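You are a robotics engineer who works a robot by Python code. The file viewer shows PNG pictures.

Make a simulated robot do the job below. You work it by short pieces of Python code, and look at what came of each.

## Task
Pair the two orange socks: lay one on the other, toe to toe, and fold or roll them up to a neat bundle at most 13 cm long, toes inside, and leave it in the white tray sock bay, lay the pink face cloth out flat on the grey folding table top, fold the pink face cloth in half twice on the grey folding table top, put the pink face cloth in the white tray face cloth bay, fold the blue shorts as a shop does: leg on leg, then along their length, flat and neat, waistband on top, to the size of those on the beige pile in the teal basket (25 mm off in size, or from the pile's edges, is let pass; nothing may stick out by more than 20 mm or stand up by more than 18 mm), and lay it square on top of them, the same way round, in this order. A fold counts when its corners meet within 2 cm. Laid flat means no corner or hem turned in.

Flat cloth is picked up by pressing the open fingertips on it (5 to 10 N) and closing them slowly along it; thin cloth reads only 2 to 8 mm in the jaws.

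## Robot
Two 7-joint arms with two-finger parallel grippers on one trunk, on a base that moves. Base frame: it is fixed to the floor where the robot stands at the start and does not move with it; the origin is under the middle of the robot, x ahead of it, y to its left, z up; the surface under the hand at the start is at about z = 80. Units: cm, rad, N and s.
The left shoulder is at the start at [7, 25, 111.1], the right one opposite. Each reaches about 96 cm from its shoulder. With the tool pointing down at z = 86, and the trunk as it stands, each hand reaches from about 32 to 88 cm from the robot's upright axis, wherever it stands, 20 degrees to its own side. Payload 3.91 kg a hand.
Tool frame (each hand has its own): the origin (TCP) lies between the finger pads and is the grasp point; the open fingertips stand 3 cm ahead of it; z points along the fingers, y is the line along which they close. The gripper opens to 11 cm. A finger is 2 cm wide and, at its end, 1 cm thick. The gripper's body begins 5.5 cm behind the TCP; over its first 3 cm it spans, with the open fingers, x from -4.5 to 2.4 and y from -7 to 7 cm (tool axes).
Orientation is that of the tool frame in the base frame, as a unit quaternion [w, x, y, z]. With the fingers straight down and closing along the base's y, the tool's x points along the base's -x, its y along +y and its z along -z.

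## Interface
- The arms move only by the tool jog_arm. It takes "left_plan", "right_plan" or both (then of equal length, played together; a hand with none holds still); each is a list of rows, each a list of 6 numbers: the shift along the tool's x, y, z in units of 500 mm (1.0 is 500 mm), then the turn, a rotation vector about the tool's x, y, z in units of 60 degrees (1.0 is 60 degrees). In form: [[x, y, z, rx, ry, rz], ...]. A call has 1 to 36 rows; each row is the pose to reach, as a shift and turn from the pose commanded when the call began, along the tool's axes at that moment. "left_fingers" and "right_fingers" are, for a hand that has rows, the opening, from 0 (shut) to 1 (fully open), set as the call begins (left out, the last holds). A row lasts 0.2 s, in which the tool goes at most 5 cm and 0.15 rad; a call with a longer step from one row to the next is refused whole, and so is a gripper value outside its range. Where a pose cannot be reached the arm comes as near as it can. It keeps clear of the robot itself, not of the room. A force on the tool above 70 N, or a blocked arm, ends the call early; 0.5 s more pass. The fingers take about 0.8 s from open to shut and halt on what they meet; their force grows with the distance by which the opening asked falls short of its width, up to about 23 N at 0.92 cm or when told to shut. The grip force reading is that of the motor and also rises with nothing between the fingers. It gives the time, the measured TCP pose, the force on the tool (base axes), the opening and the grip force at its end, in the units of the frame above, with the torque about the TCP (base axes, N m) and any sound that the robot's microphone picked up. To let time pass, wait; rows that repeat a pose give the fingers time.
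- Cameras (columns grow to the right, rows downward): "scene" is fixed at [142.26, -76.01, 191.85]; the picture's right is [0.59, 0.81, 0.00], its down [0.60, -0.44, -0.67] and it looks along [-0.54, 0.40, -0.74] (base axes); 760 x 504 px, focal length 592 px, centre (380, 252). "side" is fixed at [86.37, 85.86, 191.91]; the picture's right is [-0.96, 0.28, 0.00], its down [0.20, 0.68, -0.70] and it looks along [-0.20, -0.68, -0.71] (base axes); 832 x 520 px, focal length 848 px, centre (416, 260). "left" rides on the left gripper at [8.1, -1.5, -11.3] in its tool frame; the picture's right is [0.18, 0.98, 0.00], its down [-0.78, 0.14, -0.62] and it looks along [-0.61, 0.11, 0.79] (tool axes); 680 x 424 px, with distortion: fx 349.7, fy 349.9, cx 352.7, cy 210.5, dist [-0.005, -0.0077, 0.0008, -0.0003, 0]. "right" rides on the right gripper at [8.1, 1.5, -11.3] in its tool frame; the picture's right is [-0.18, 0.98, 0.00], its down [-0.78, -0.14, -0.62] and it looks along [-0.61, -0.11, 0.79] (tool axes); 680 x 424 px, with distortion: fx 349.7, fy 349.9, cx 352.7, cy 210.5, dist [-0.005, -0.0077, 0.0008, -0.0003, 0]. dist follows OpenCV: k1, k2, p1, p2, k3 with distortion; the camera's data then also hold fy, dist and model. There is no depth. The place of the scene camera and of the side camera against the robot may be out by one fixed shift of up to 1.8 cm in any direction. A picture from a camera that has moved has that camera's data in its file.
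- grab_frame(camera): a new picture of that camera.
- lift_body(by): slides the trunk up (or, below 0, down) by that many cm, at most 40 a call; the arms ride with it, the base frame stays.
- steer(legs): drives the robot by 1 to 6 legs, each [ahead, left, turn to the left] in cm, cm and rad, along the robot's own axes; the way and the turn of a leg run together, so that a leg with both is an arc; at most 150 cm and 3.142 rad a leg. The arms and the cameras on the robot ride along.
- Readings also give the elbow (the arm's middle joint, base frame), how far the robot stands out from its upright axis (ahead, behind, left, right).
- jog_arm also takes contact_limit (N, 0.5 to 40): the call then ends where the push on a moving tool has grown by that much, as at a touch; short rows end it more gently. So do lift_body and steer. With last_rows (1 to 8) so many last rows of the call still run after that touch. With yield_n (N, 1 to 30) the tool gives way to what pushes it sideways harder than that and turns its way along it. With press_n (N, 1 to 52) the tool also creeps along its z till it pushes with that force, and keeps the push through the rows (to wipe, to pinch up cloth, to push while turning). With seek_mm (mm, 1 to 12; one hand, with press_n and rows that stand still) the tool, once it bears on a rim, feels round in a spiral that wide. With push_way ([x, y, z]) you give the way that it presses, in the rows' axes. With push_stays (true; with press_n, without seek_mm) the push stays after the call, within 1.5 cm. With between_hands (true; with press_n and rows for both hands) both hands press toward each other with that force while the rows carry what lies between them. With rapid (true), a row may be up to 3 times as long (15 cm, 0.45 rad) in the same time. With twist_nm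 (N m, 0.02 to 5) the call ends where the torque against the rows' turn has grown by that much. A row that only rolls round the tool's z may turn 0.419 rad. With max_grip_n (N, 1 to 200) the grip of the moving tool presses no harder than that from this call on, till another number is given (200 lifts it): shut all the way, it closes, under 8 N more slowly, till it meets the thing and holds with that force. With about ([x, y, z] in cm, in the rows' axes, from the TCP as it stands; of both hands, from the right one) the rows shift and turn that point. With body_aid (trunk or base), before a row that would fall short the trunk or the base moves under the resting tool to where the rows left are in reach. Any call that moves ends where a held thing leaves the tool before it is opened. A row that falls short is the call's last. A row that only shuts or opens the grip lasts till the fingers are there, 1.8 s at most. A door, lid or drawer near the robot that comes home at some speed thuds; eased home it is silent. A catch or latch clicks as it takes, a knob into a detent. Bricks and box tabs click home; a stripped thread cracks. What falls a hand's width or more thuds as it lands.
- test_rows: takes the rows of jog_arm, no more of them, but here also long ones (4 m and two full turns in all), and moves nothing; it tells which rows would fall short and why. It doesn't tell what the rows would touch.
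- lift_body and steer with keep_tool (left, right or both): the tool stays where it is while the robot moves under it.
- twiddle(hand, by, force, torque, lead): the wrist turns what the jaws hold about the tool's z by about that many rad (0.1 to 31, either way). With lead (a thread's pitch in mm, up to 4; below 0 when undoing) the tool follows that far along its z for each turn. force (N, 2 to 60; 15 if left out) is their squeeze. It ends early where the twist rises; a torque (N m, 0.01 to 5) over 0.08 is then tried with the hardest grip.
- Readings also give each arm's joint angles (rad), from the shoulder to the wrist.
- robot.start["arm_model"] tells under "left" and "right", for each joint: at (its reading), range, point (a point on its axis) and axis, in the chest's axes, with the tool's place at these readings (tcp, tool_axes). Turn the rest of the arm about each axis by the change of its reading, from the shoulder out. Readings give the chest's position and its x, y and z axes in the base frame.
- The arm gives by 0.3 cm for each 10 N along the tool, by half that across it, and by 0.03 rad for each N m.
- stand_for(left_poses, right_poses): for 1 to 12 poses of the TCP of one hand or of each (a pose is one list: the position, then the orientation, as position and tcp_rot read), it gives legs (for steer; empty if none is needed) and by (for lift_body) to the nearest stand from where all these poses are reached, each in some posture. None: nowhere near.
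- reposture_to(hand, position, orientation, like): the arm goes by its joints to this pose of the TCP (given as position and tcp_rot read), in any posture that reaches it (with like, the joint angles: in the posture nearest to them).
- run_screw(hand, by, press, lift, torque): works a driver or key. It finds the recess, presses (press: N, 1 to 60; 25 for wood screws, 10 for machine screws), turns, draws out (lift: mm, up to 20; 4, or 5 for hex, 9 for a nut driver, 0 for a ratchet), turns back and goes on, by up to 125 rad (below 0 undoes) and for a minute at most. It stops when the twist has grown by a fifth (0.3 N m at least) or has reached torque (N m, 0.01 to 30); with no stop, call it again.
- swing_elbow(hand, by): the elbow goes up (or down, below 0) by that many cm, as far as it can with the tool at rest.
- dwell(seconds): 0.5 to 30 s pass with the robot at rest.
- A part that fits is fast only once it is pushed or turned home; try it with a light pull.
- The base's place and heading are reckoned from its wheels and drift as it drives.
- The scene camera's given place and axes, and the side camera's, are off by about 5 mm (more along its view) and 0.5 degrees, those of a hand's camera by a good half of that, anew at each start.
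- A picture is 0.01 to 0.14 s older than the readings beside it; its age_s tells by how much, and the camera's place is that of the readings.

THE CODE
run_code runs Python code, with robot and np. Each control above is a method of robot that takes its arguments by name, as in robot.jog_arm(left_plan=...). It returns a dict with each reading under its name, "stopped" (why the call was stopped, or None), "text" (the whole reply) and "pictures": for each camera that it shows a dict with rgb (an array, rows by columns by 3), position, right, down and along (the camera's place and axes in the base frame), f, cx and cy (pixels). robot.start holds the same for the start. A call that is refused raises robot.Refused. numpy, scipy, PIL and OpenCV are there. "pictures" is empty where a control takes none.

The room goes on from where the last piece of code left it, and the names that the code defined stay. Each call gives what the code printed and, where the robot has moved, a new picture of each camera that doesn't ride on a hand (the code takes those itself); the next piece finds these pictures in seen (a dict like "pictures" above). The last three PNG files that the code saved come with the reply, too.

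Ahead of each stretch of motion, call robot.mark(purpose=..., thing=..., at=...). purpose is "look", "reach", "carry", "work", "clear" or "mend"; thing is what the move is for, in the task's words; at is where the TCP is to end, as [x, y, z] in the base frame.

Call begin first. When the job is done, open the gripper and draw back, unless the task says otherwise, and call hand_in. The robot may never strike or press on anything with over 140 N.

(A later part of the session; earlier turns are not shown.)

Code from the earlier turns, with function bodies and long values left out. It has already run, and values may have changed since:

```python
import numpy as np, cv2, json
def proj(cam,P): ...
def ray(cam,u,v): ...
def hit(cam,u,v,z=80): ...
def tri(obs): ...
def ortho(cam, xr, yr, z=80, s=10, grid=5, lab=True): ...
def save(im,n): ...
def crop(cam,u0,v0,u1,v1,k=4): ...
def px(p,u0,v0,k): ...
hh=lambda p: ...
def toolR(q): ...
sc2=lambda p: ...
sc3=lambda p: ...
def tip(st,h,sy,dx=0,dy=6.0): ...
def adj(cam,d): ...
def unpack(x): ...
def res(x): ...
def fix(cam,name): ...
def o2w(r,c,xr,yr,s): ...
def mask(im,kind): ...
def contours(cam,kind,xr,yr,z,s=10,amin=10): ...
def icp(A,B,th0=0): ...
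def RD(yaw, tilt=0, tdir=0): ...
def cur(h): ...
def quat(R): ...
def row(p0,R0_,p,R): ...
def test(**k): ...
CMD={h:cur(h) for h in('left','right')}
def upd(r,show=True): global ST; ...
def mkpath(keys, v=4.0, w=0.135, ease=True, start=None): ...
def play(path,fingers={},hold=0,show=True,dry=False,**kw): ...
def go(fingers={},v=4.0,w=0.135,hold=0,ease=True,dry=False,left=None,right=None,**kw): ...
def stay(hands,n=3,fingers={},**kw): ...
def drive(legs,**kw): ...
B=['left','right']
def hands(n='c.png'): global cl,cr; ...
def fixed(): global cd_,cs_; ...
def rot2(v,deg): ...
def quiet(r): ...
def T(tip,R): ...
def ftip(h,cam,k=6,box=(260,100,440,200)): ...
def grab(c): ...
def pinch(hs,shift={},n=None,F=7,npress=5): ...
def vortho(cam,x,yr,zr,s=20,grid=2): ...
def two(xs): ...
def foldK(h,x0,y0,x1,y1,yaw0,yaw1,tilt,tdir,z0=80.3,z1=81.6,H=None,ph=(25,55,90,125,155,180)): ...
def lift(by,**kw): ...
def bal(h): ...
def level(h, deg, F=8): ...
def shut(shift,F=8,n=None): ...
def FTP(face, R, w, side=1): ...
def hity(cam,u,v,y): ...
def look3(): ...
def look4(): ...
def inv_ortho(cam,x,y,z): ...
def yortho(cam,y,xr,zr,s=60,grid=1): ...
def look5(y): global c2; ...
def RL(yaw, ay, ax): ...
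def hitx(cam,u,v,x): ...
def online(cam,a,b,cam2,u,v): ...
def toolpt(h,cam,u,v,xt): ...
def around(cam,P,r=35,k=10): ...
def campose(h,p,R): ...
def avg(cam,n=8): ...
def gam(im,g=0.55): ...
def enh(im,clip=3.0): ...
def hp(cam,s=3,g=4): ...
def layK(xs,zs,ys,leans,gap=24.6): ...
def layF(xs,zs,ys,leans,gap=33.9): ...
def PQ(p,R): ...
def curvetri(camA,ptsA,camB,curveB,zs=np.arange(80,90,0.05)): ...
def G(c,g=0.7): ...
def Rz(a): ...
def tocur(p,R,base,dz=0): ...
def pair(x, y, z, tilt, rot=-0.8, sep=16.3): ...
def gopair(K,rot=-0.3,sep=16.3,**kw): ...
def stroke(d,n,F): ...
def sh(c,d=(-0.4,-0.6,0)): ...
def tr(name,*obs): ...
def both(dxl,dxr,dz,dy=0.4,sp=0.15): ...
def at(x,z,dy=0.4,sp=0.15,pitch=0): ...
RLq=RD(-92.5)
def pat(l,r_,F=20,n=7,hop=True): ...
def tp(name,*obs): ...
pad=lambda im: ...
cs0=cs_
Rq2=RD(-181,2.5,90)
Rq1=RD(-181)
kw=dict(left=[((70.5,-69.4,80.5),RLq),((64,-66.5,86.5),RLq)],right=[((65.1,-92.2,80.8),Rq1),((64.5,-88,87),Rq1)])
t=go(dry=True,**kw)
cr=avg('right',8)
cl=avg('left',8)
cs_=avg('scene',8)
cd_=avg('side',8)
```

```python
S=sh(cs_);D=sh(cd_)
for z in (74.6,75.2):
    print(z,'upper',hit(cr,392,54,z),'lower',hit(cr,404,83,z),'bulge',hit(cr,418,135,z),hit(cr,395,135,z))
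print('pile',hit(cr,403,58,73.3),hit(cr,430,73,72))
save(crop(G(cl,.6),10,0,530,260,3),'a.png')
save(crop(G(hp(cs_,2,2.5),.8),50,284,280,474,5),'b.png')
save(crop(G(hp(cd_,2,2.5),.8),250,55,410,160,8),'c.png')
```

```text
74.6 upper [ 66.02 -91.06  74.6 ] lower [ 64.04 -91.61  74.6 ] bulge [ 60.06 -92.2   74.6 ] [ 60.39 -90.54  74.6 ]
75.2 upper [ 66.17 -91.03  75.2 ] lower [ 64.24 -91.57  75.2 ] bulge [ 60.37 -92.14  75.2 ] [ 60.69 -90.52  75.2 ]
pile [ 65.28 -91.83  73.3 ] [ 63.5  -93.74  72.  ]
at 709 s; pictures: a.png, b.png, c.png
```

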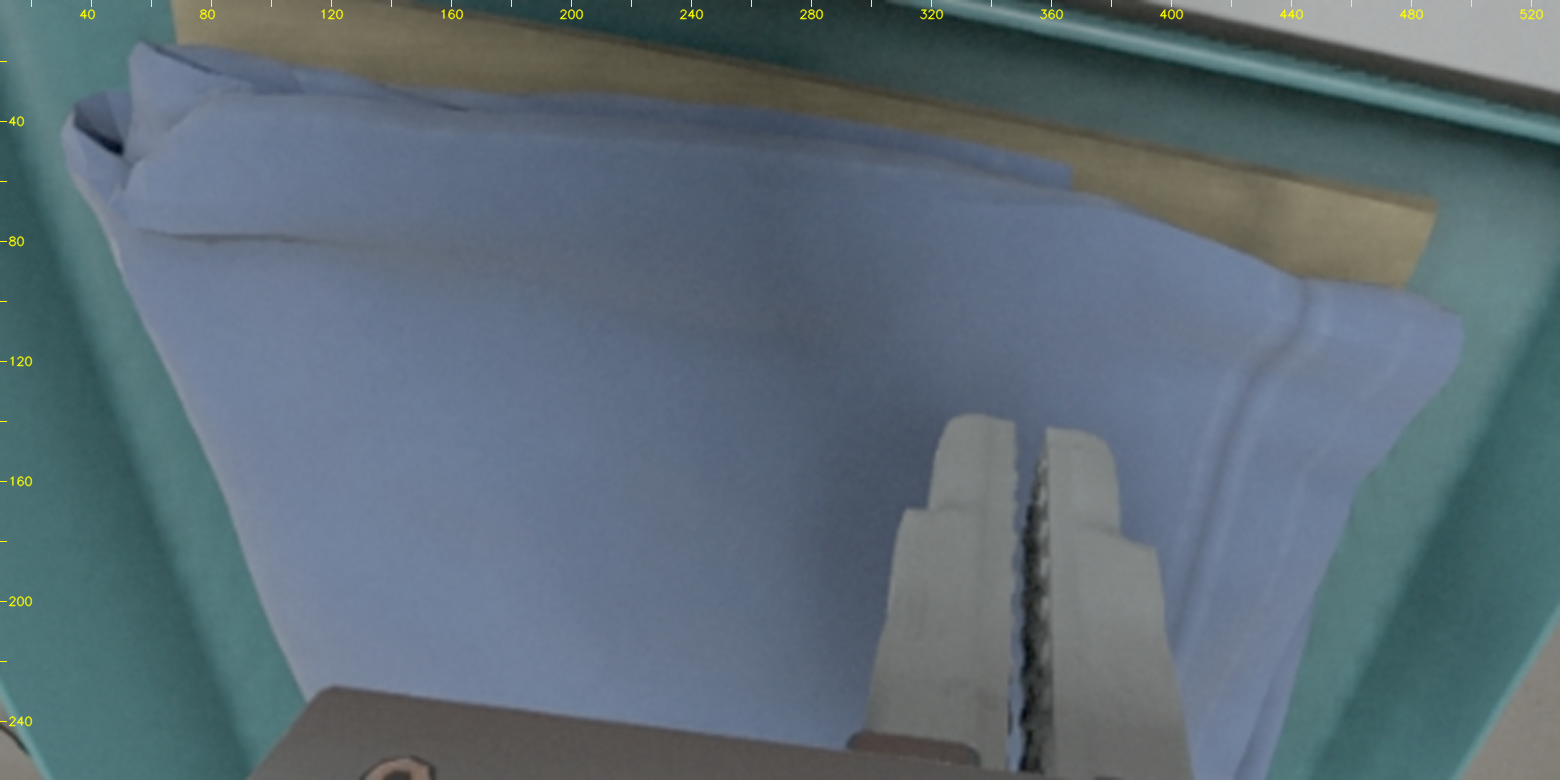

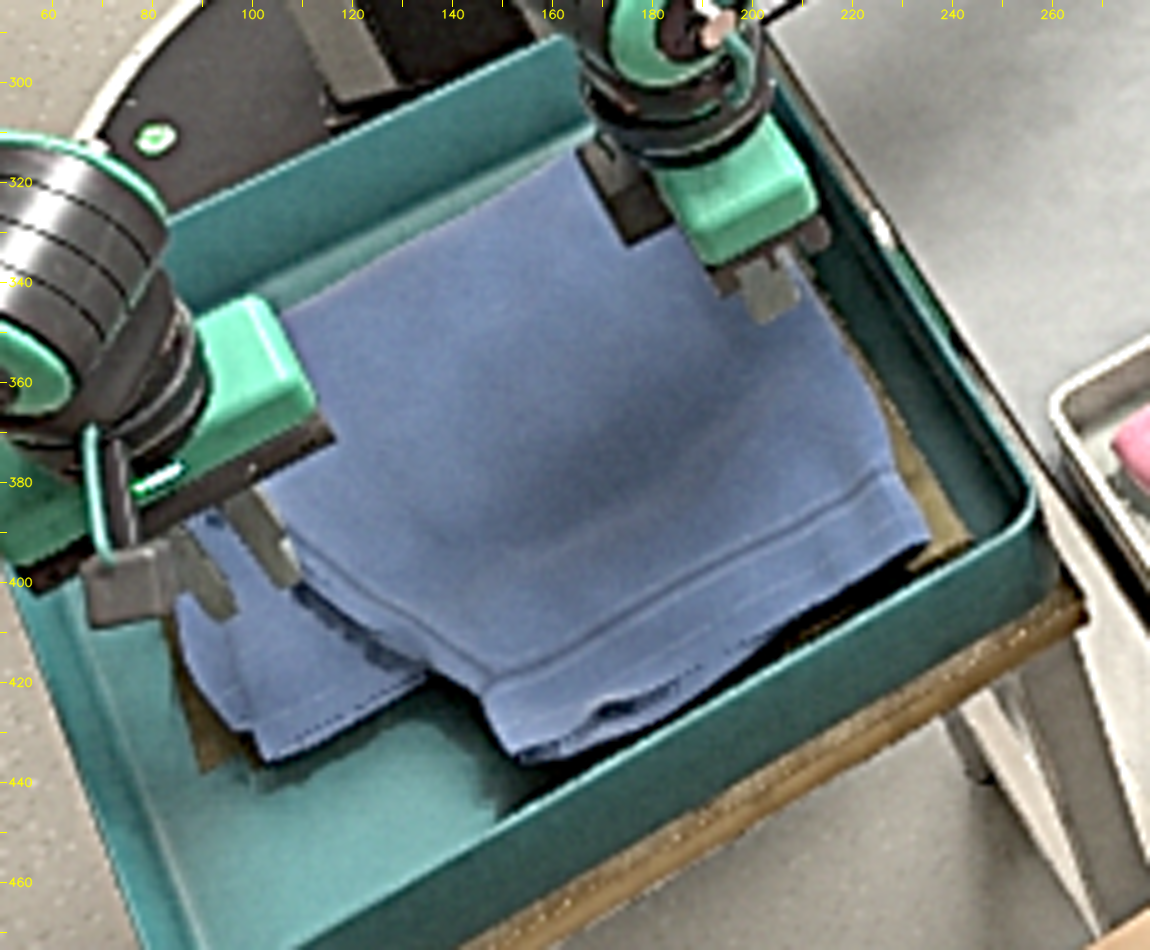

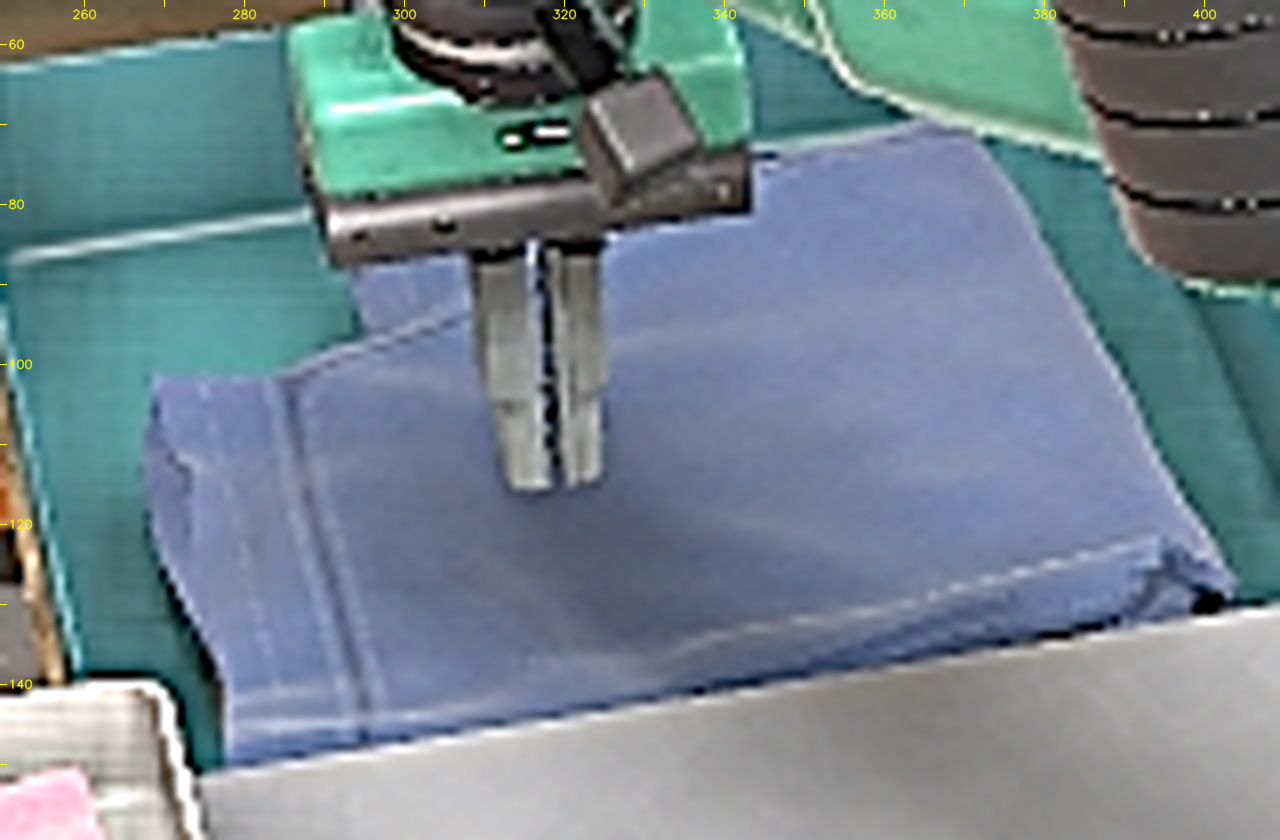

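```python
tr('ridge end',(cl,53,74),(D,395,121.5))
tr('fold L outer',(cl,31,44),(D,404.3,128))
tr('waist L',(cl,496,106),(S,235.3,391.3))
tr('waist R',(S,152.5,434.5),(D,268.7,101.5))
tr('seam L',(cl,443,93),(S,228,376.5))
tr('seam R',(cr,233,36),(S,147.5,419),(D,286,103))
tr('upper corner',(cr,392,54),(S,102.5,435.5))
tr('lower corner',(cr,404,83),(S,96.5,429.5))
print('inner hem',hit(cl,367,54,75.0),'L corner',hit(cl,55,14,75.5),hit(cl,55,14,76.5),'pile L',hit(cl,488,66,74.1),hit(cl,240,14,74.1))
print('fold silhouette (left cam)');[print(hit(cl,u,v,75.4)) for u,v in((31,44),(50,92),(70,135),(90,180),(110,230))]
print('fold silhouette (side cam)');[print(hit(D,u,v,75.6)) for u,v in((404,128),(396,115),(388,99),(380,84),(374,74),(369,70))]
print('fold silhouette (scene cam)');[print(hit(S,u,v,76.3)) for u,v in((164,313),(150,321.5),(130,333),(107,346))]
print('ridge',curvetri(cl,[(60,77),(90,79),(120,80)],D,[(395,121.5),(380,125),(365,129),(350,132),(335,136)],zs=np.arange(74,80,.05)))
```

```text
ridge end [ 47.2 -66.3  77.5] [0.06, 0.06]
fold L outer [ 45.3 -65.3  76. ] [0.02, 0.02]
waist L [ 73.6 -65.3  75.4] [0.28, 0.28]
waist R [ 73.1 -83.1  76.6] [0.06, 0.06]
seam L [ 69.7 -64.9  75.9] [0.19, 0.19]
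seam R [ 69.2 -82.3  76.1] [0.22, 0.3, 0.15]
upper corner [ 66.  -91.3  74.5] [0.2, 0.2]
lower corner [ 64.1 -91.8  74.6] [0.2, 0.2]
inner hem [ 64.62 -63.65  75.  ] L corner [ 46.86 -63.67  75.5 ] [ 47.58 -63.42  76.5 ] pile L [ 72.63 -63.53  74.1 ] [ 56.84 -62.65  74.1 ]
fold silhouette (left cam)
[ 44.77 -65.53  75.4 ]
[ 44.82 -68.43  75.4 ]
[ 45.06 -71.44  75.4 ]
[ 45.27 -75.15  75.4 ]
[ 45.34 -80.19  75.4 ]
fold silhouette (side cam)
[ 45.24 -65.89  75.6 ]
[ 45.68 -71.2   75.6 ]
[ 45.82 -77.89  75.6 ]
[ 46.07 -84.48  75.6 ]
[ 46.4  -89.09  75.6 ]
[ 47.15 -91.14  75.6 ]
fold silhouette (scene cam)
[ 45.91 -69.21  76.3 ]
[ 46.28 -72.8   76.3 ]
[ 46.61 -77.72  76.3 ]
[ 46.92 -83.17  76.3 ]
ridge [([47.2, -66.6, 77.2], 0.1), ([48.8, -66.6, 77.1], 0.1), ([50.6, -66.4, 77.2], 0.1)]
at 709 s; pictures: none, as the robot has not moved
```

```python
robot.mark(purpose='work',thing='blue shorts, press the cross fold flat',at=[47.8,-66.3,77.7])
Rr_=RD(-200)
kw=dict(left=[((51,-66.3,84),RLq),((47.6,-66.3,82),RLq)],right=[((52,-88.2,84.6),Rr_),((48.0,-88.2,82.4),Rr_)])
t=go(dry=True,**kw); assert 'every row' in t['text']
go(v=3.2,fingers={'right':0.2},**kw)
cr=avg('right',6); cl=avg('left',6)
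save(np.hstack([G(cl,.6)['rgb'],G(cr,.6)['rgb']]),'a.png')
save(crop(G(cr,.6),160,40,520,280,4),'b.png')
```

```text
7 rows: every row is in reach
t=711.2 stopped=None
 left p=[47.52, -66.37, 81.86] F=[0.6, -0.2, 0.3] w=0.33 g=0.0
 right p=[47.83, -88.2, 82.23] F=[0.1, -0.3, -0.6] w=0.0 g=16.8
  note: ["left joints allow a turn about the tool's z of: [3.316, -2.967]", "right joints allow a turn about the tool's z of: [1.92, -4.538]"]
at 711 s; pictures: scene, side, a.png, b.png
```

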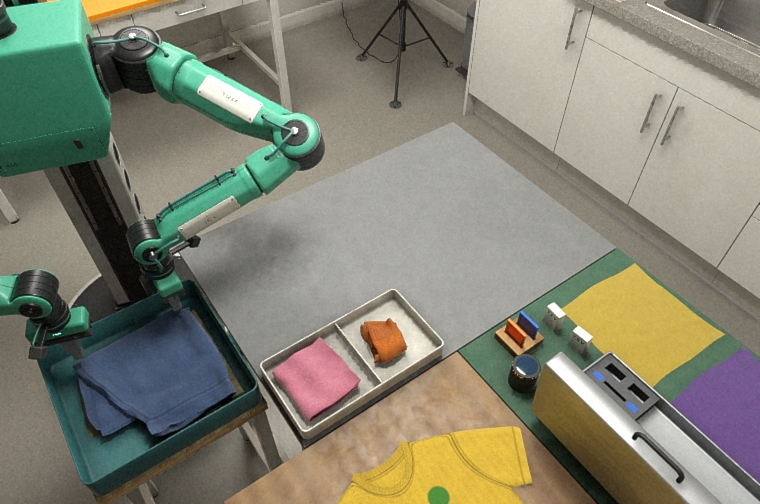

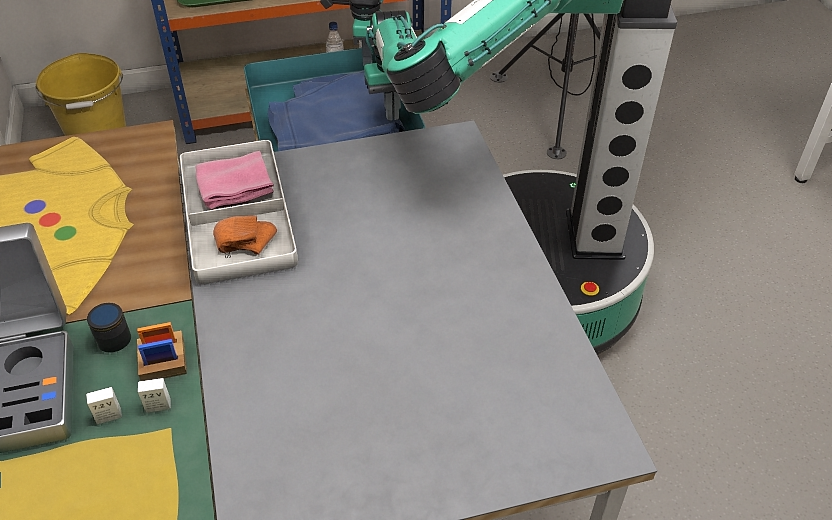

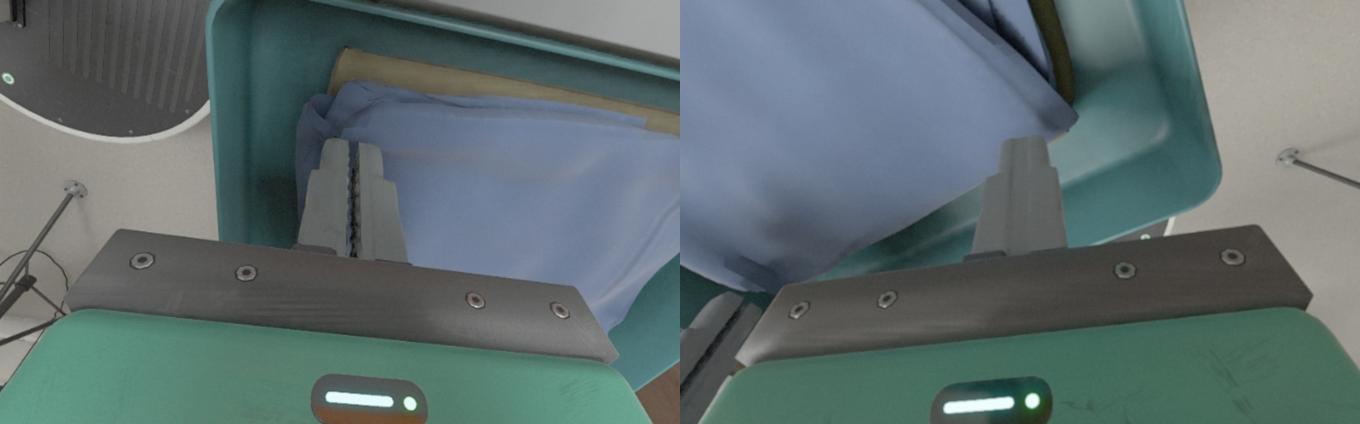

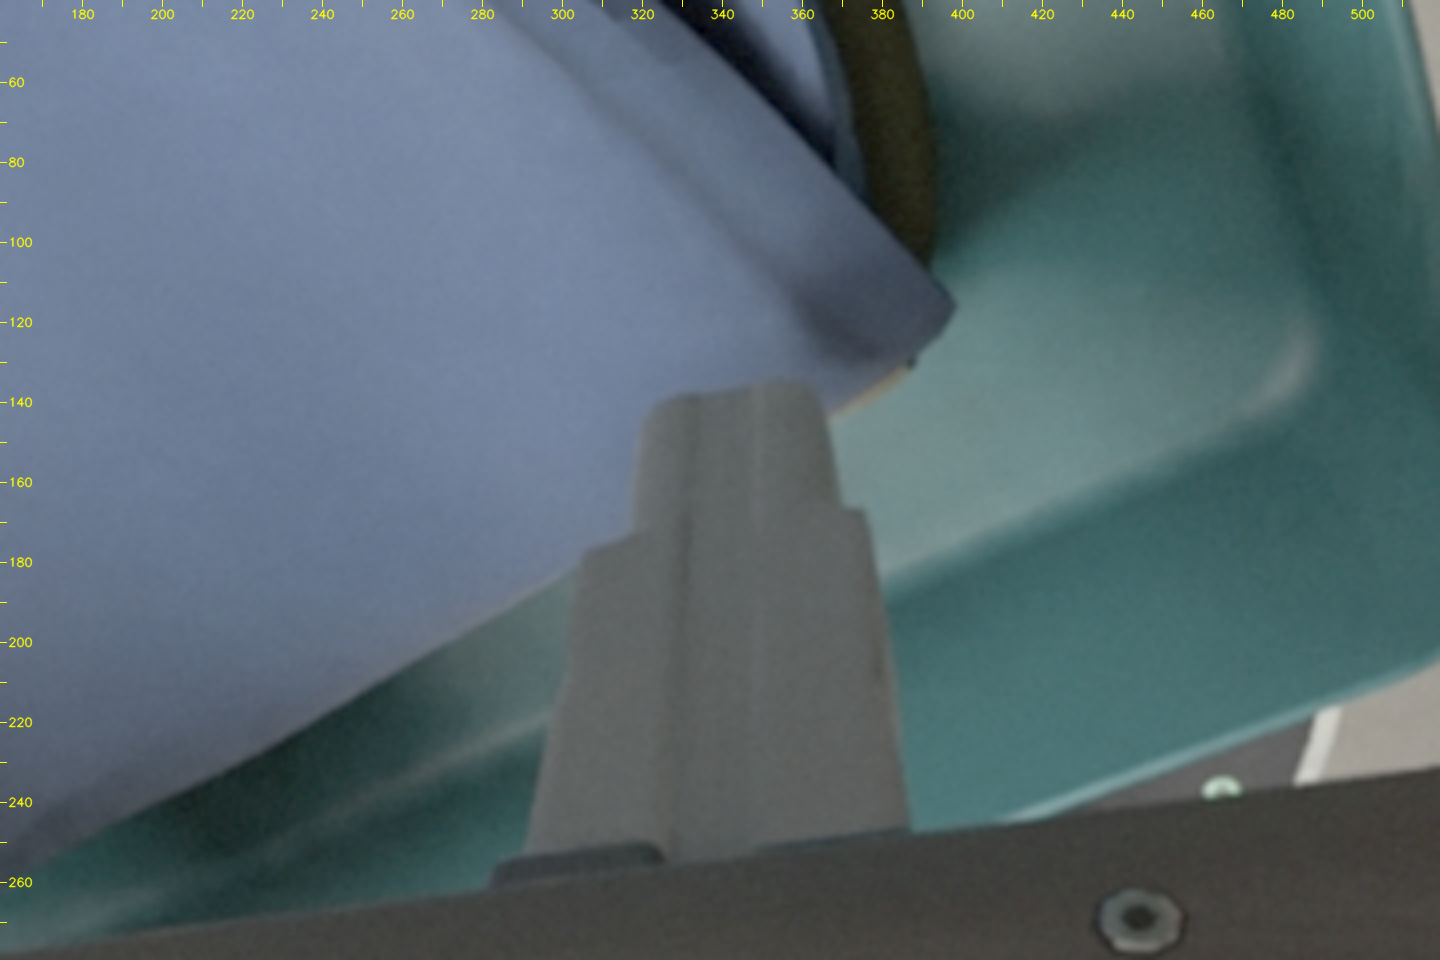

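```python
for z in(75.5,76.2,77):print(z,hit(cr,398,116,z),hit(cr,365,122,z),hit(cr,300,182,z))
tr('R end',(cr,398,116),(D,367,70))
kw=dict(left=[((47.4,-66.2,78.5),RLq)],right=[((47.7,-88.4,78.65),Rr_)])
go(v=1.6,**kw)
r=stay(B,8,press_n=20)
```

```text
75.5 [ 46.84 -90.76  75.5 ] [ 47.44 -89.04  75.5 ] [ 46.03 -83.65  75.5 ]
76.2 [ 47.14 -90.83  76.2 ] [ 47.72 -89.18  76.2 ] [ 46.36 -83.99  76.2 ]
77 [ 47.48 -90.92  77.  ] [ 48.03 -89.34  77.  ] [ 46.74 -84.39  77.  ]
R end [ 47.4 -90.8  76. ] [0.33, 0.33]
t=712.3 stopped=None
 left p=[47.39, -66.18, 78.43] F=[0.2, -0.3, 2.4] w=0.33 g=0.0
 right p=[47.51, -88.31, 78.51] F=[0.5, -0.4, 1.0] w=0.0 g=16.8
  note: ["left joints allow a turn about the tool's z of: [3.316, -3.665]", "right joints allow a turn about the tool's z of: [2.269, -4.538]"]
t=714.1 stopped=None
 left p=[47.32, -66.27, 77.8] F=[-0.5, 1.8, 20.1] w=0.35 g=0.1
 right p=[47.55, -88.27, 77.64] F=[-1.7, -2.2, 20.8] w=0.0 g=17.1
  note: ["left joints allow a turn about the tool's z of: [3.316, -3.84]", "right joints allow a turn about the tool's z of: [2.269, -4.538]"]
at 714 s; pictures: scene, side
```

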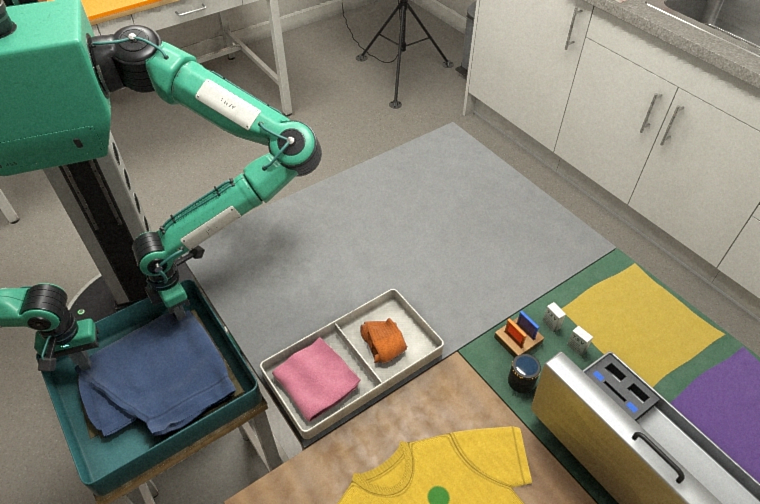

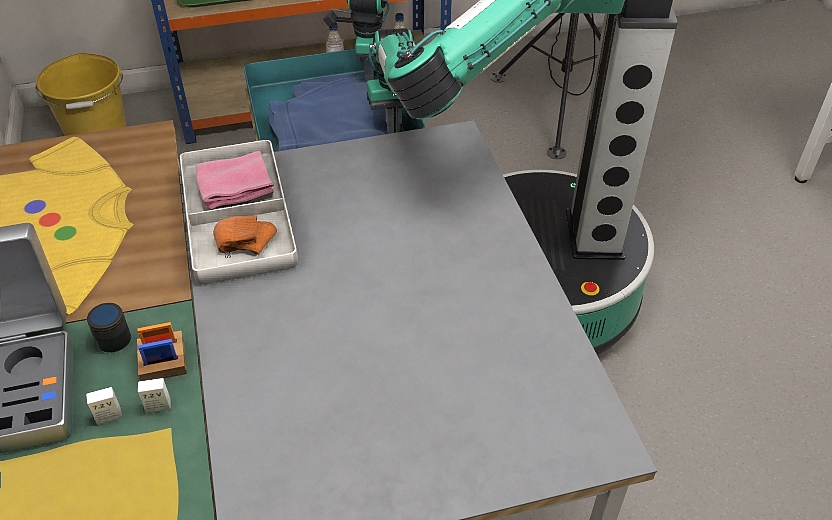

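```python
robot.mark(purpose='work',thing='blue shorts, press the cross fold flat',at=[51.3,-66.2,77.7])
kw=dict(left=[((47.4,-66.2,80.8),RLq),((51.3,-66.2,81.2),RLq),((51.3,-66.2,78.5),RLq)],right=[((47.6,-88.2,80.8),Rr_),((47.4,-83.5,81.2),Rr_),((47.4,-83.5,78.6),Rr_)])
t=go(dry=True,**kw); assert 'every row' in t['text']
go(v=1.8,**kw); r=stay(B,7,press_n=20)
robot.mark(purpose='clear',thing='blue shorts',at=[47,-63,90])
kw=dict(left=[((51.2,-66.2,81),RLq),((48,-64,89.5),RLq)],right=[((47.4,-83.6,81),Rr_),((46.5,-88,89.5),Rr_)])
t=go(dry=True,**kw); assert 'every row' in t['text']
go(v=3.2,**kw)
cr=avg('right',8); cl=avg('left',8); cs_=avg('scene',10); cd_=avg('side',10)
save(np.hstack([crop(G(cl,.6),260,0,680,260,2),crop(G(cr,.6),60,0,480,260,2)]),'a.png')
save(crop(G(hp(cs_,2,2.5),.8),50,284,280,474,5),'b.png')
save(crop(G(hp(cd_,2,2.5),.8),250,55,410,160,8),'c.png')
```

```text
5 rows: every row is in reach
t=716.7 stopped=None
 left p=[51.39, -66.18, 78.46] F=[0.4, -0.3, 3.2] w=0.33 g=0.0
 right p=[47.4, -83.53, 78.44] F=[0.1, -0.3, 0.6] w=0.0 g=16.9
  note: ["left joints allow a turn about the tool's z of: [3.142, -3.142]", "right joints allow a turn about the tool's z of: [2.094, -4.538]"]
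t=718.3 stopped=None
 left p=[51.3, -66.18, 77.83] F=[1.5, 3.2, 18.9] w=0.33 g=0.0
 right p=[47.37, -83.5, 77.83] F=[-2.3, -2.7, 22.6] w=0.0 g=16.6
  note: ["left joints allow a turn about the tool's z of: [3.142, -3.142]", "right joints allow a turn about the tool's z of: [2.094, -4.538]"]
5 rows: every row is in reach
t=720.1 stopped=None
 left p=[48.0, -64.03, 89.32] F=[0.4, -0.2, 0.4] w=0.33 g=0.1
 right p=[46.55, -88.12, 89.35] F=[0.6, -0.1, -0.1] w=0.0 g=16.7
  note: ["left joints allow a turn about the tool's z of: [3.142, -2.967]", "right joints allow a turn about the tool's z of: [1.745, -4.538]"]
at 720 s; pictures: scene, side, a.png, b.png, c.png
```

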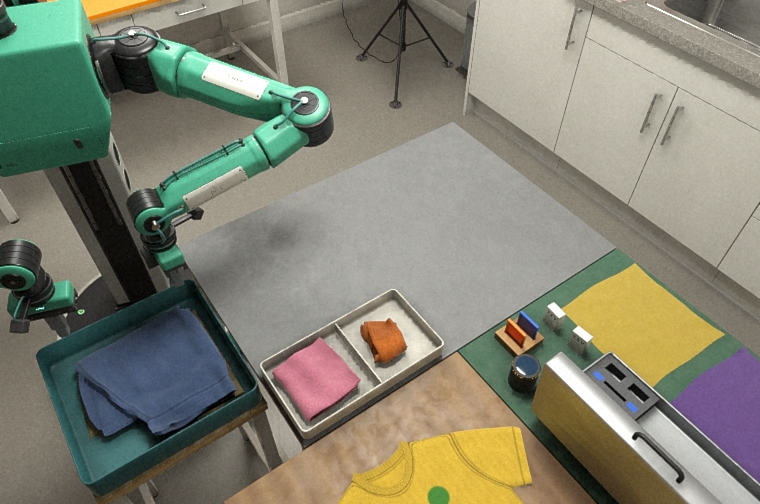

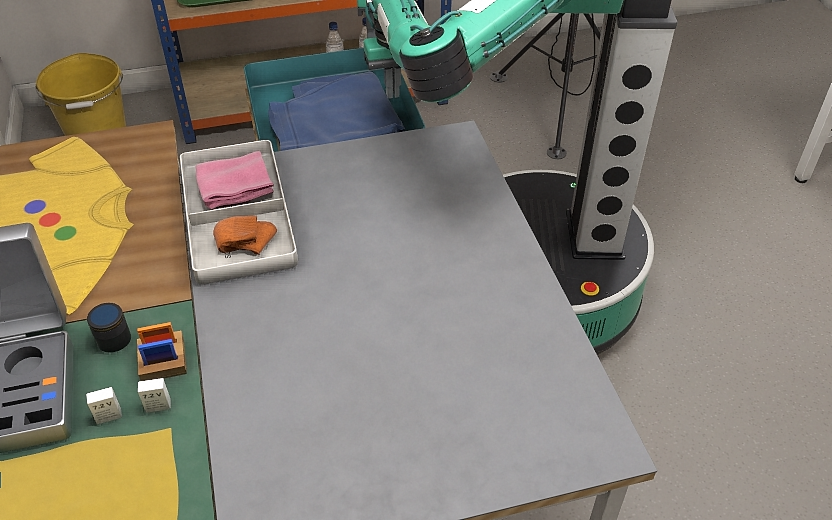

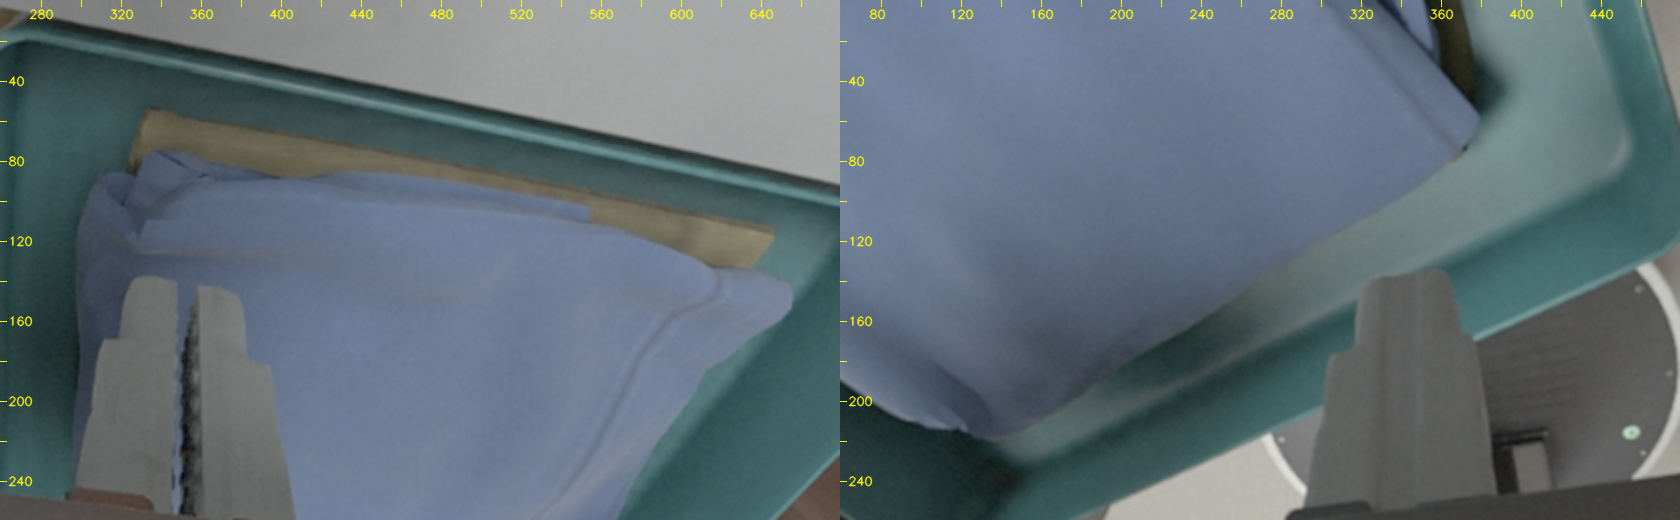

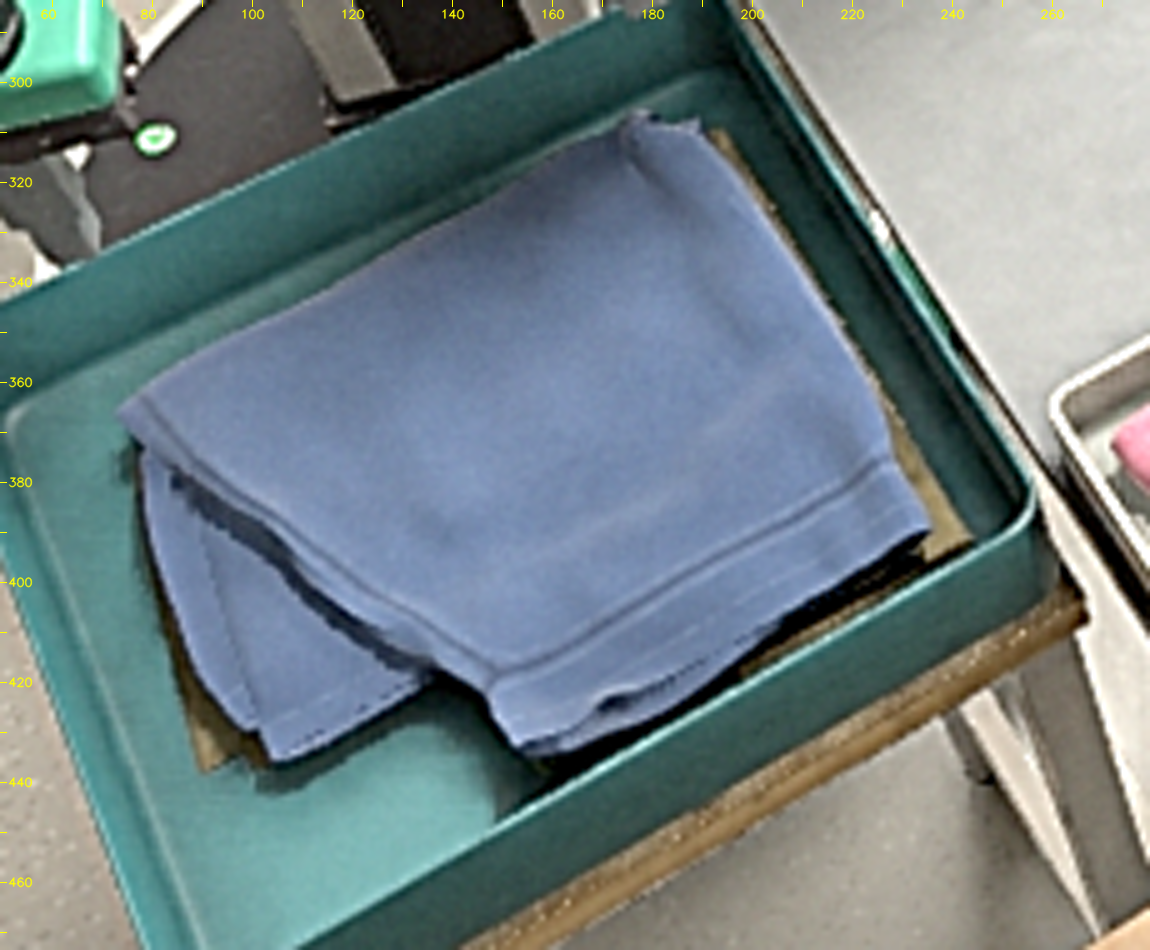

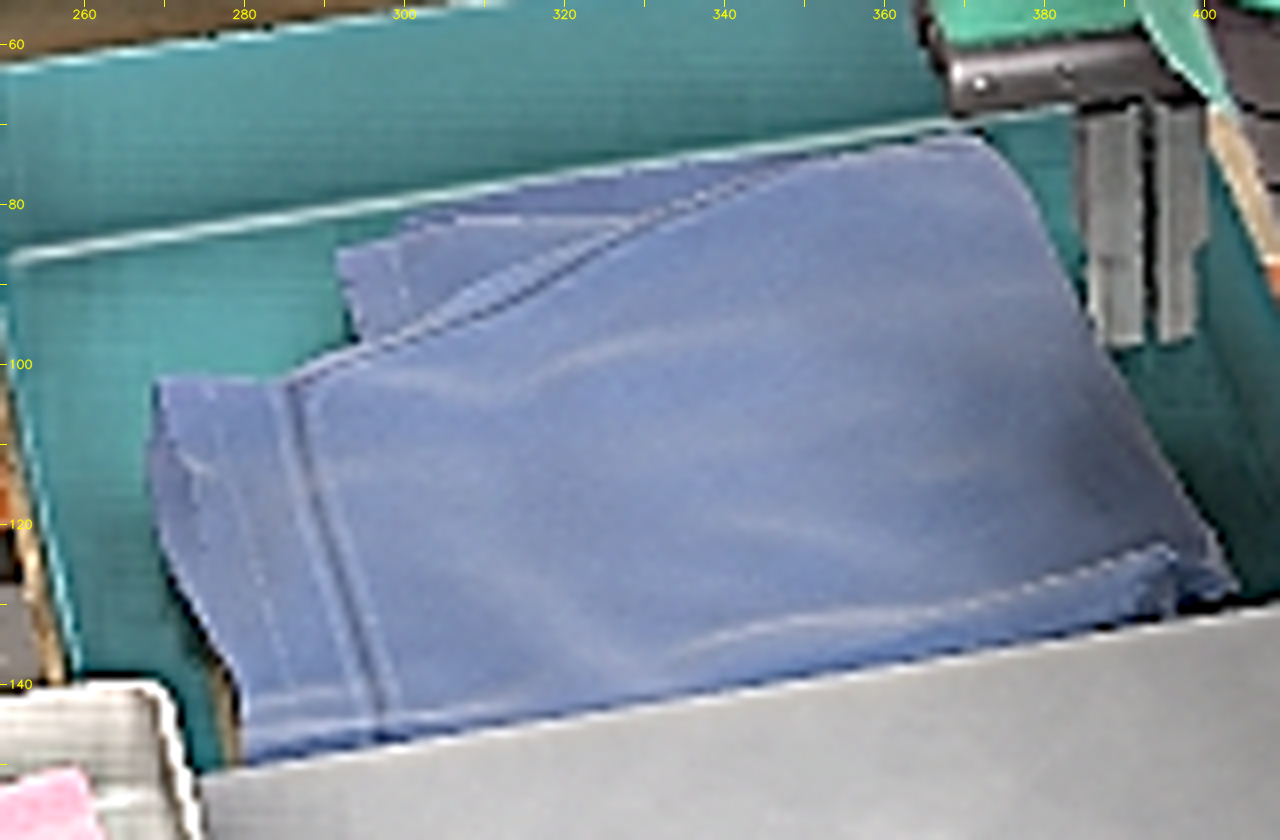

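```python
S=sh(cs_);D=sh(cd_)
tr('ridge end',(cl,327,123),(D,395,122.7),(S,174.5,313))
tr('ridge end2',(cl,327,123),(D,395,122.7))
tr('fold L outer',(cl,311,86),(D,404.3,128),(S,178,305.5))
tr('fold L inner',(cl,338,74),(S,189,307.5))
tr('fold R',(cr,379,60),(S,73,365),(D,369,71.5))
tr('waist L',(cl,654,143),(S,235.3,389.3))
tr('waist R',(S,153.5,434),(D,269,101.7))
tr('seam L',(cl,617,133),(S,228,374.5))
tr('seam R',(S,148,418.5),(D,286,103))
tr('upper corner',(S,104,435.7),(D,291.7,85.7))
tr('lower corner',(S,97.5,429.5),(D,299.5,82))
print('ridge',curvetri(cl,[(335,125),(360,126),(390,128)],D,[(395,122.7),(380,127),(365,131),(350,132),(335,137)],zs=np.arange(74,80,.05)))
o=ortho(G(hp(S,2,2.5),.8),(40,80),(-100,-56),z=75.6,s=22,grid=2)
def P(x,y): return (int((-56-y)*22),int((80-x)*22))
pl=[(46.4,-62.6),(73.3,-63.7),(72.4,-82.5),(65.7,-83.5),(65.3,-92.1),(45.2,-89.7),(46.4,-62.6)]
for a,b in zip(pl,pl[1:]): cv2.line(o,P(*a),P(*b),(255,0,0),1,cv2.LINE_AA)
save(o,'a.png')
save(np.hstack([crop(G(cs_,.8),255,280,450,450,4),np.pad(crop(G(cd_,.8),170,130,310,290,4),((0,40),(0,0),(0,0)))]),'b.png')
```

```text
ridge end [ 46.9 -67.2  76.1] [0.37, 0.35, 0.25]
ridge end2 [ 46.9 -66.6  76.8] [0.25, 0.25]
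fold L outer [ 45.3 -65.1  75.7] [0.71, 0.35, 0.46]
fold L inner [ 47.  -63.6  75.1] [0.1, 0.1]
fold R [ 47.  -90.8  75.6] [0.21, 0.24, 0.35]
waist L [ 73.1 -65.1  75.3] [0.26, 0.26]
waist R [ 73.1 -82.9  76.6] [0.1, 0.1]
seam L [ 69.2 -64.7  75.7] [0.17, 0.17]
seam R [ 69.1 -82.4  76. ] [0.13, 0.13]
upper corner [ 66.4 -91.2  74.6] [0.06, 0.06]
lower corner [ 64.4 -91.8  74.8] [0.0, 0.0]
ridge [([47.2, -66.5, 77.0], 0.1), ([49.0, -66.4, 76.8], 0.0), ([51.3, -66.4, 76.5], 0.1)]
at 720 s; pictures: a.png, b.png
```

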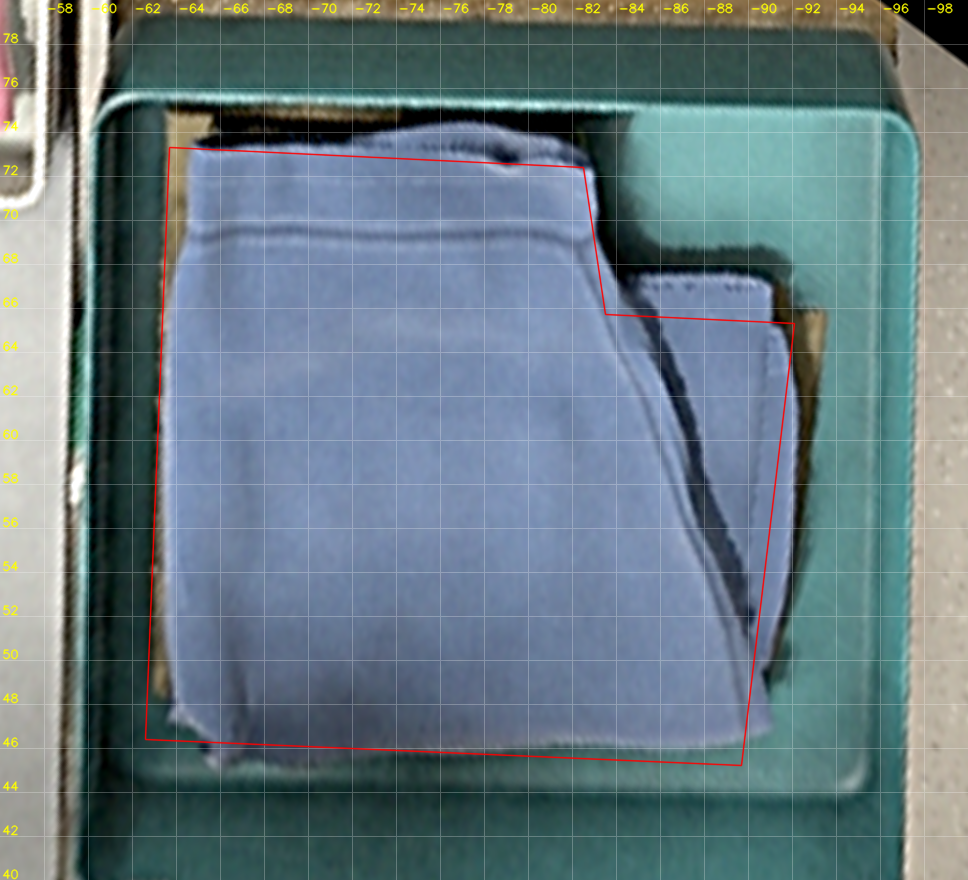

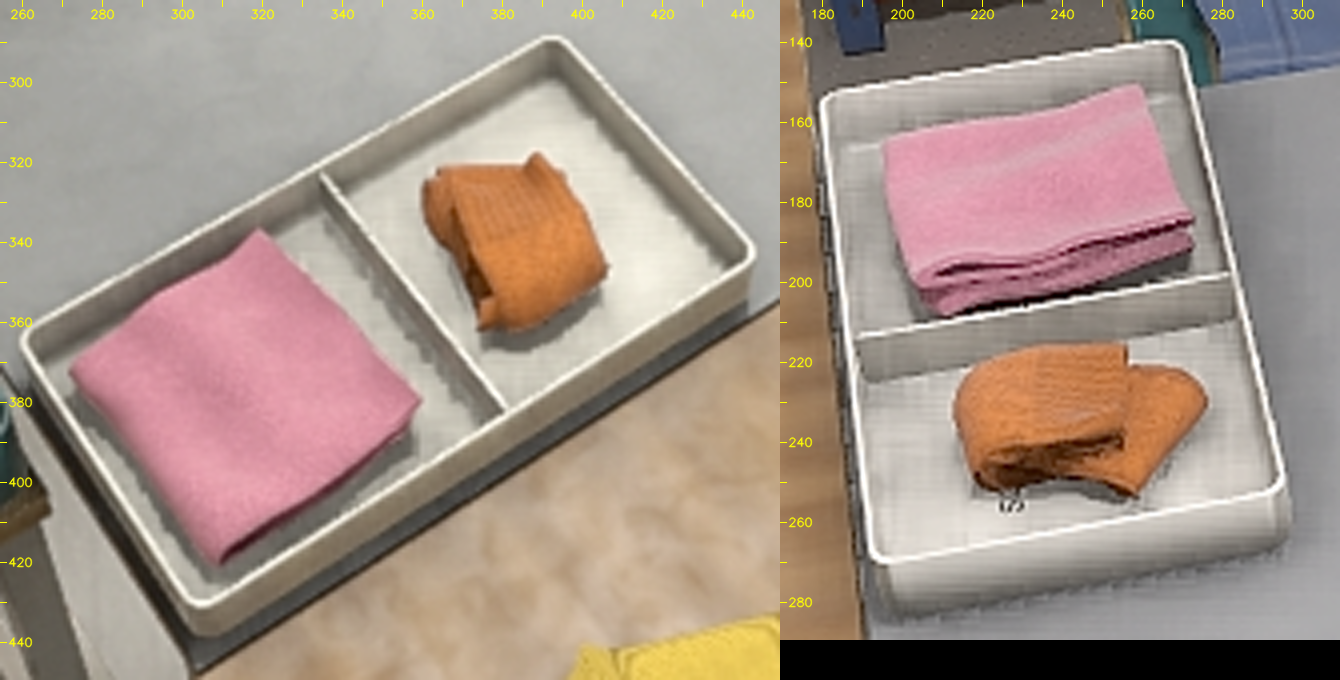

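```python
robot.mark(purpose='clear',thing='blue shorts on the beige pile',at=[43,-59,102])
kw=dict(left=[((43,-59,102),RLq)],right=[((41,-93,102),Rr_)])
t=go(dry=True,**kw); assert 'every row' in t['text']
go(v=3.5,fingers={'left':11,'right':11},**kw)
cs_=avg('scene',10); cd_=avg('side',10); S=sh(cs_); D=sh(cd_)
save(np.hstack([ortho(G(hp(S,2,2.5),.8),(40,80),(-100,-56),z=75.6,s=16,grid=2),ortho(G(D,.8),(56,96),(-60,-16),z=82.5,s=16,grid=2)]),'a.png')
print('sock length',np.linalg.norm(hit(D,213,232,83)-hit(D,277,230,82)))
```

```text
6 rows: every row is in reach
t=721.7 stopped=None
 left p=[42.91, -59.04, 101.8] F=[0.4, -0.4, 0.2] w=11.0 g=0.0
 right p=[40.93, -93.17, 101.78] F=[0.1, 0.0, -0.5] w=10.95 g=0.1
  note: ["left joints allow a turn about the tool's z of: [2.967, -2.793]", "right joints allow a turn about the tool's z of: [1.396, -4.538]"]
sock length 11.659808327334277
at 722 s; pictures: scene, side, a.png
```

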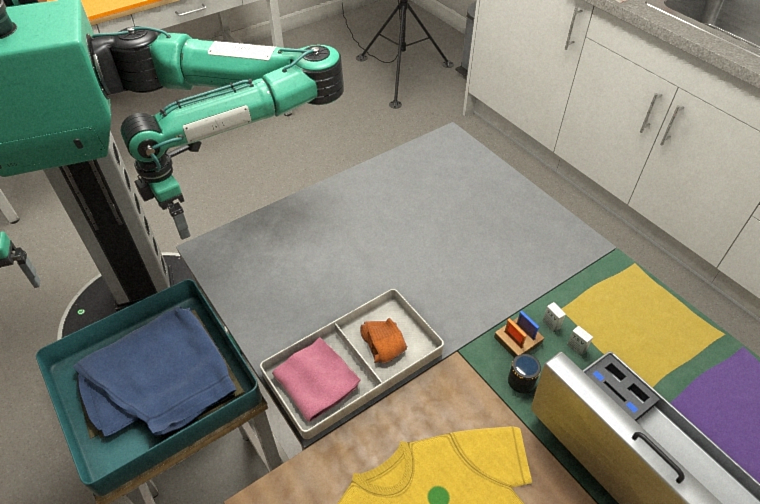

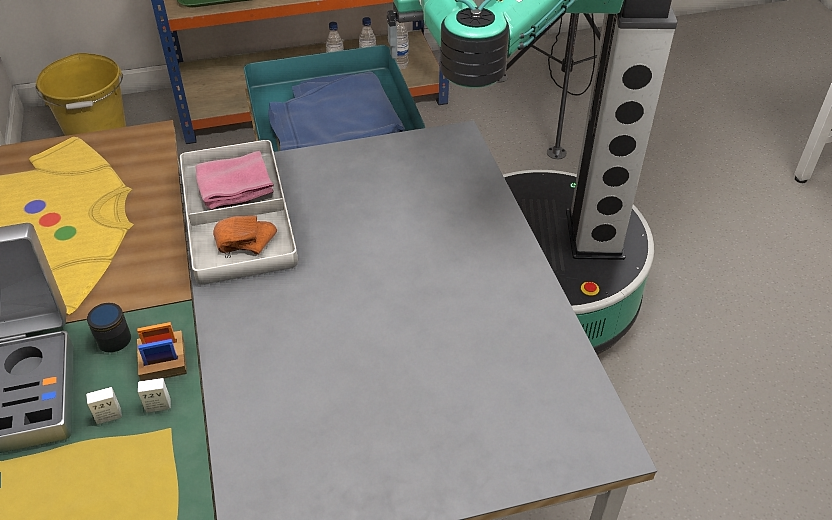

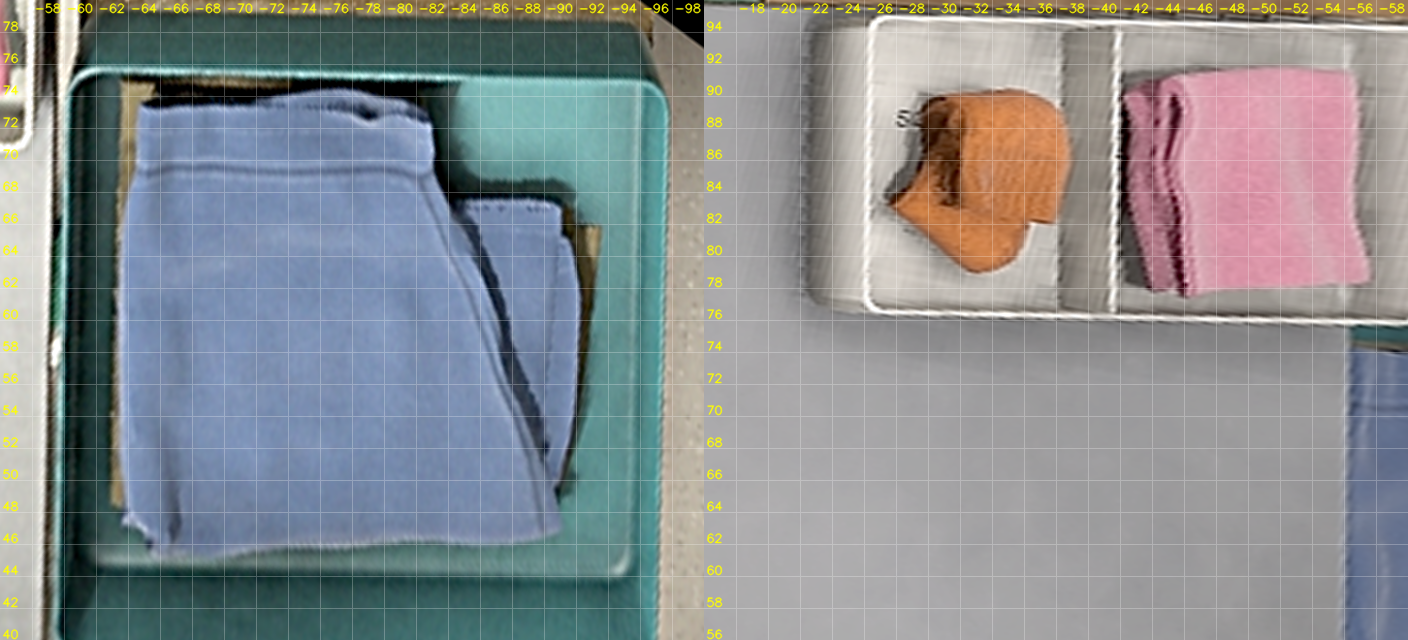

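Request:
hand_in()

```text
Handed in.
```

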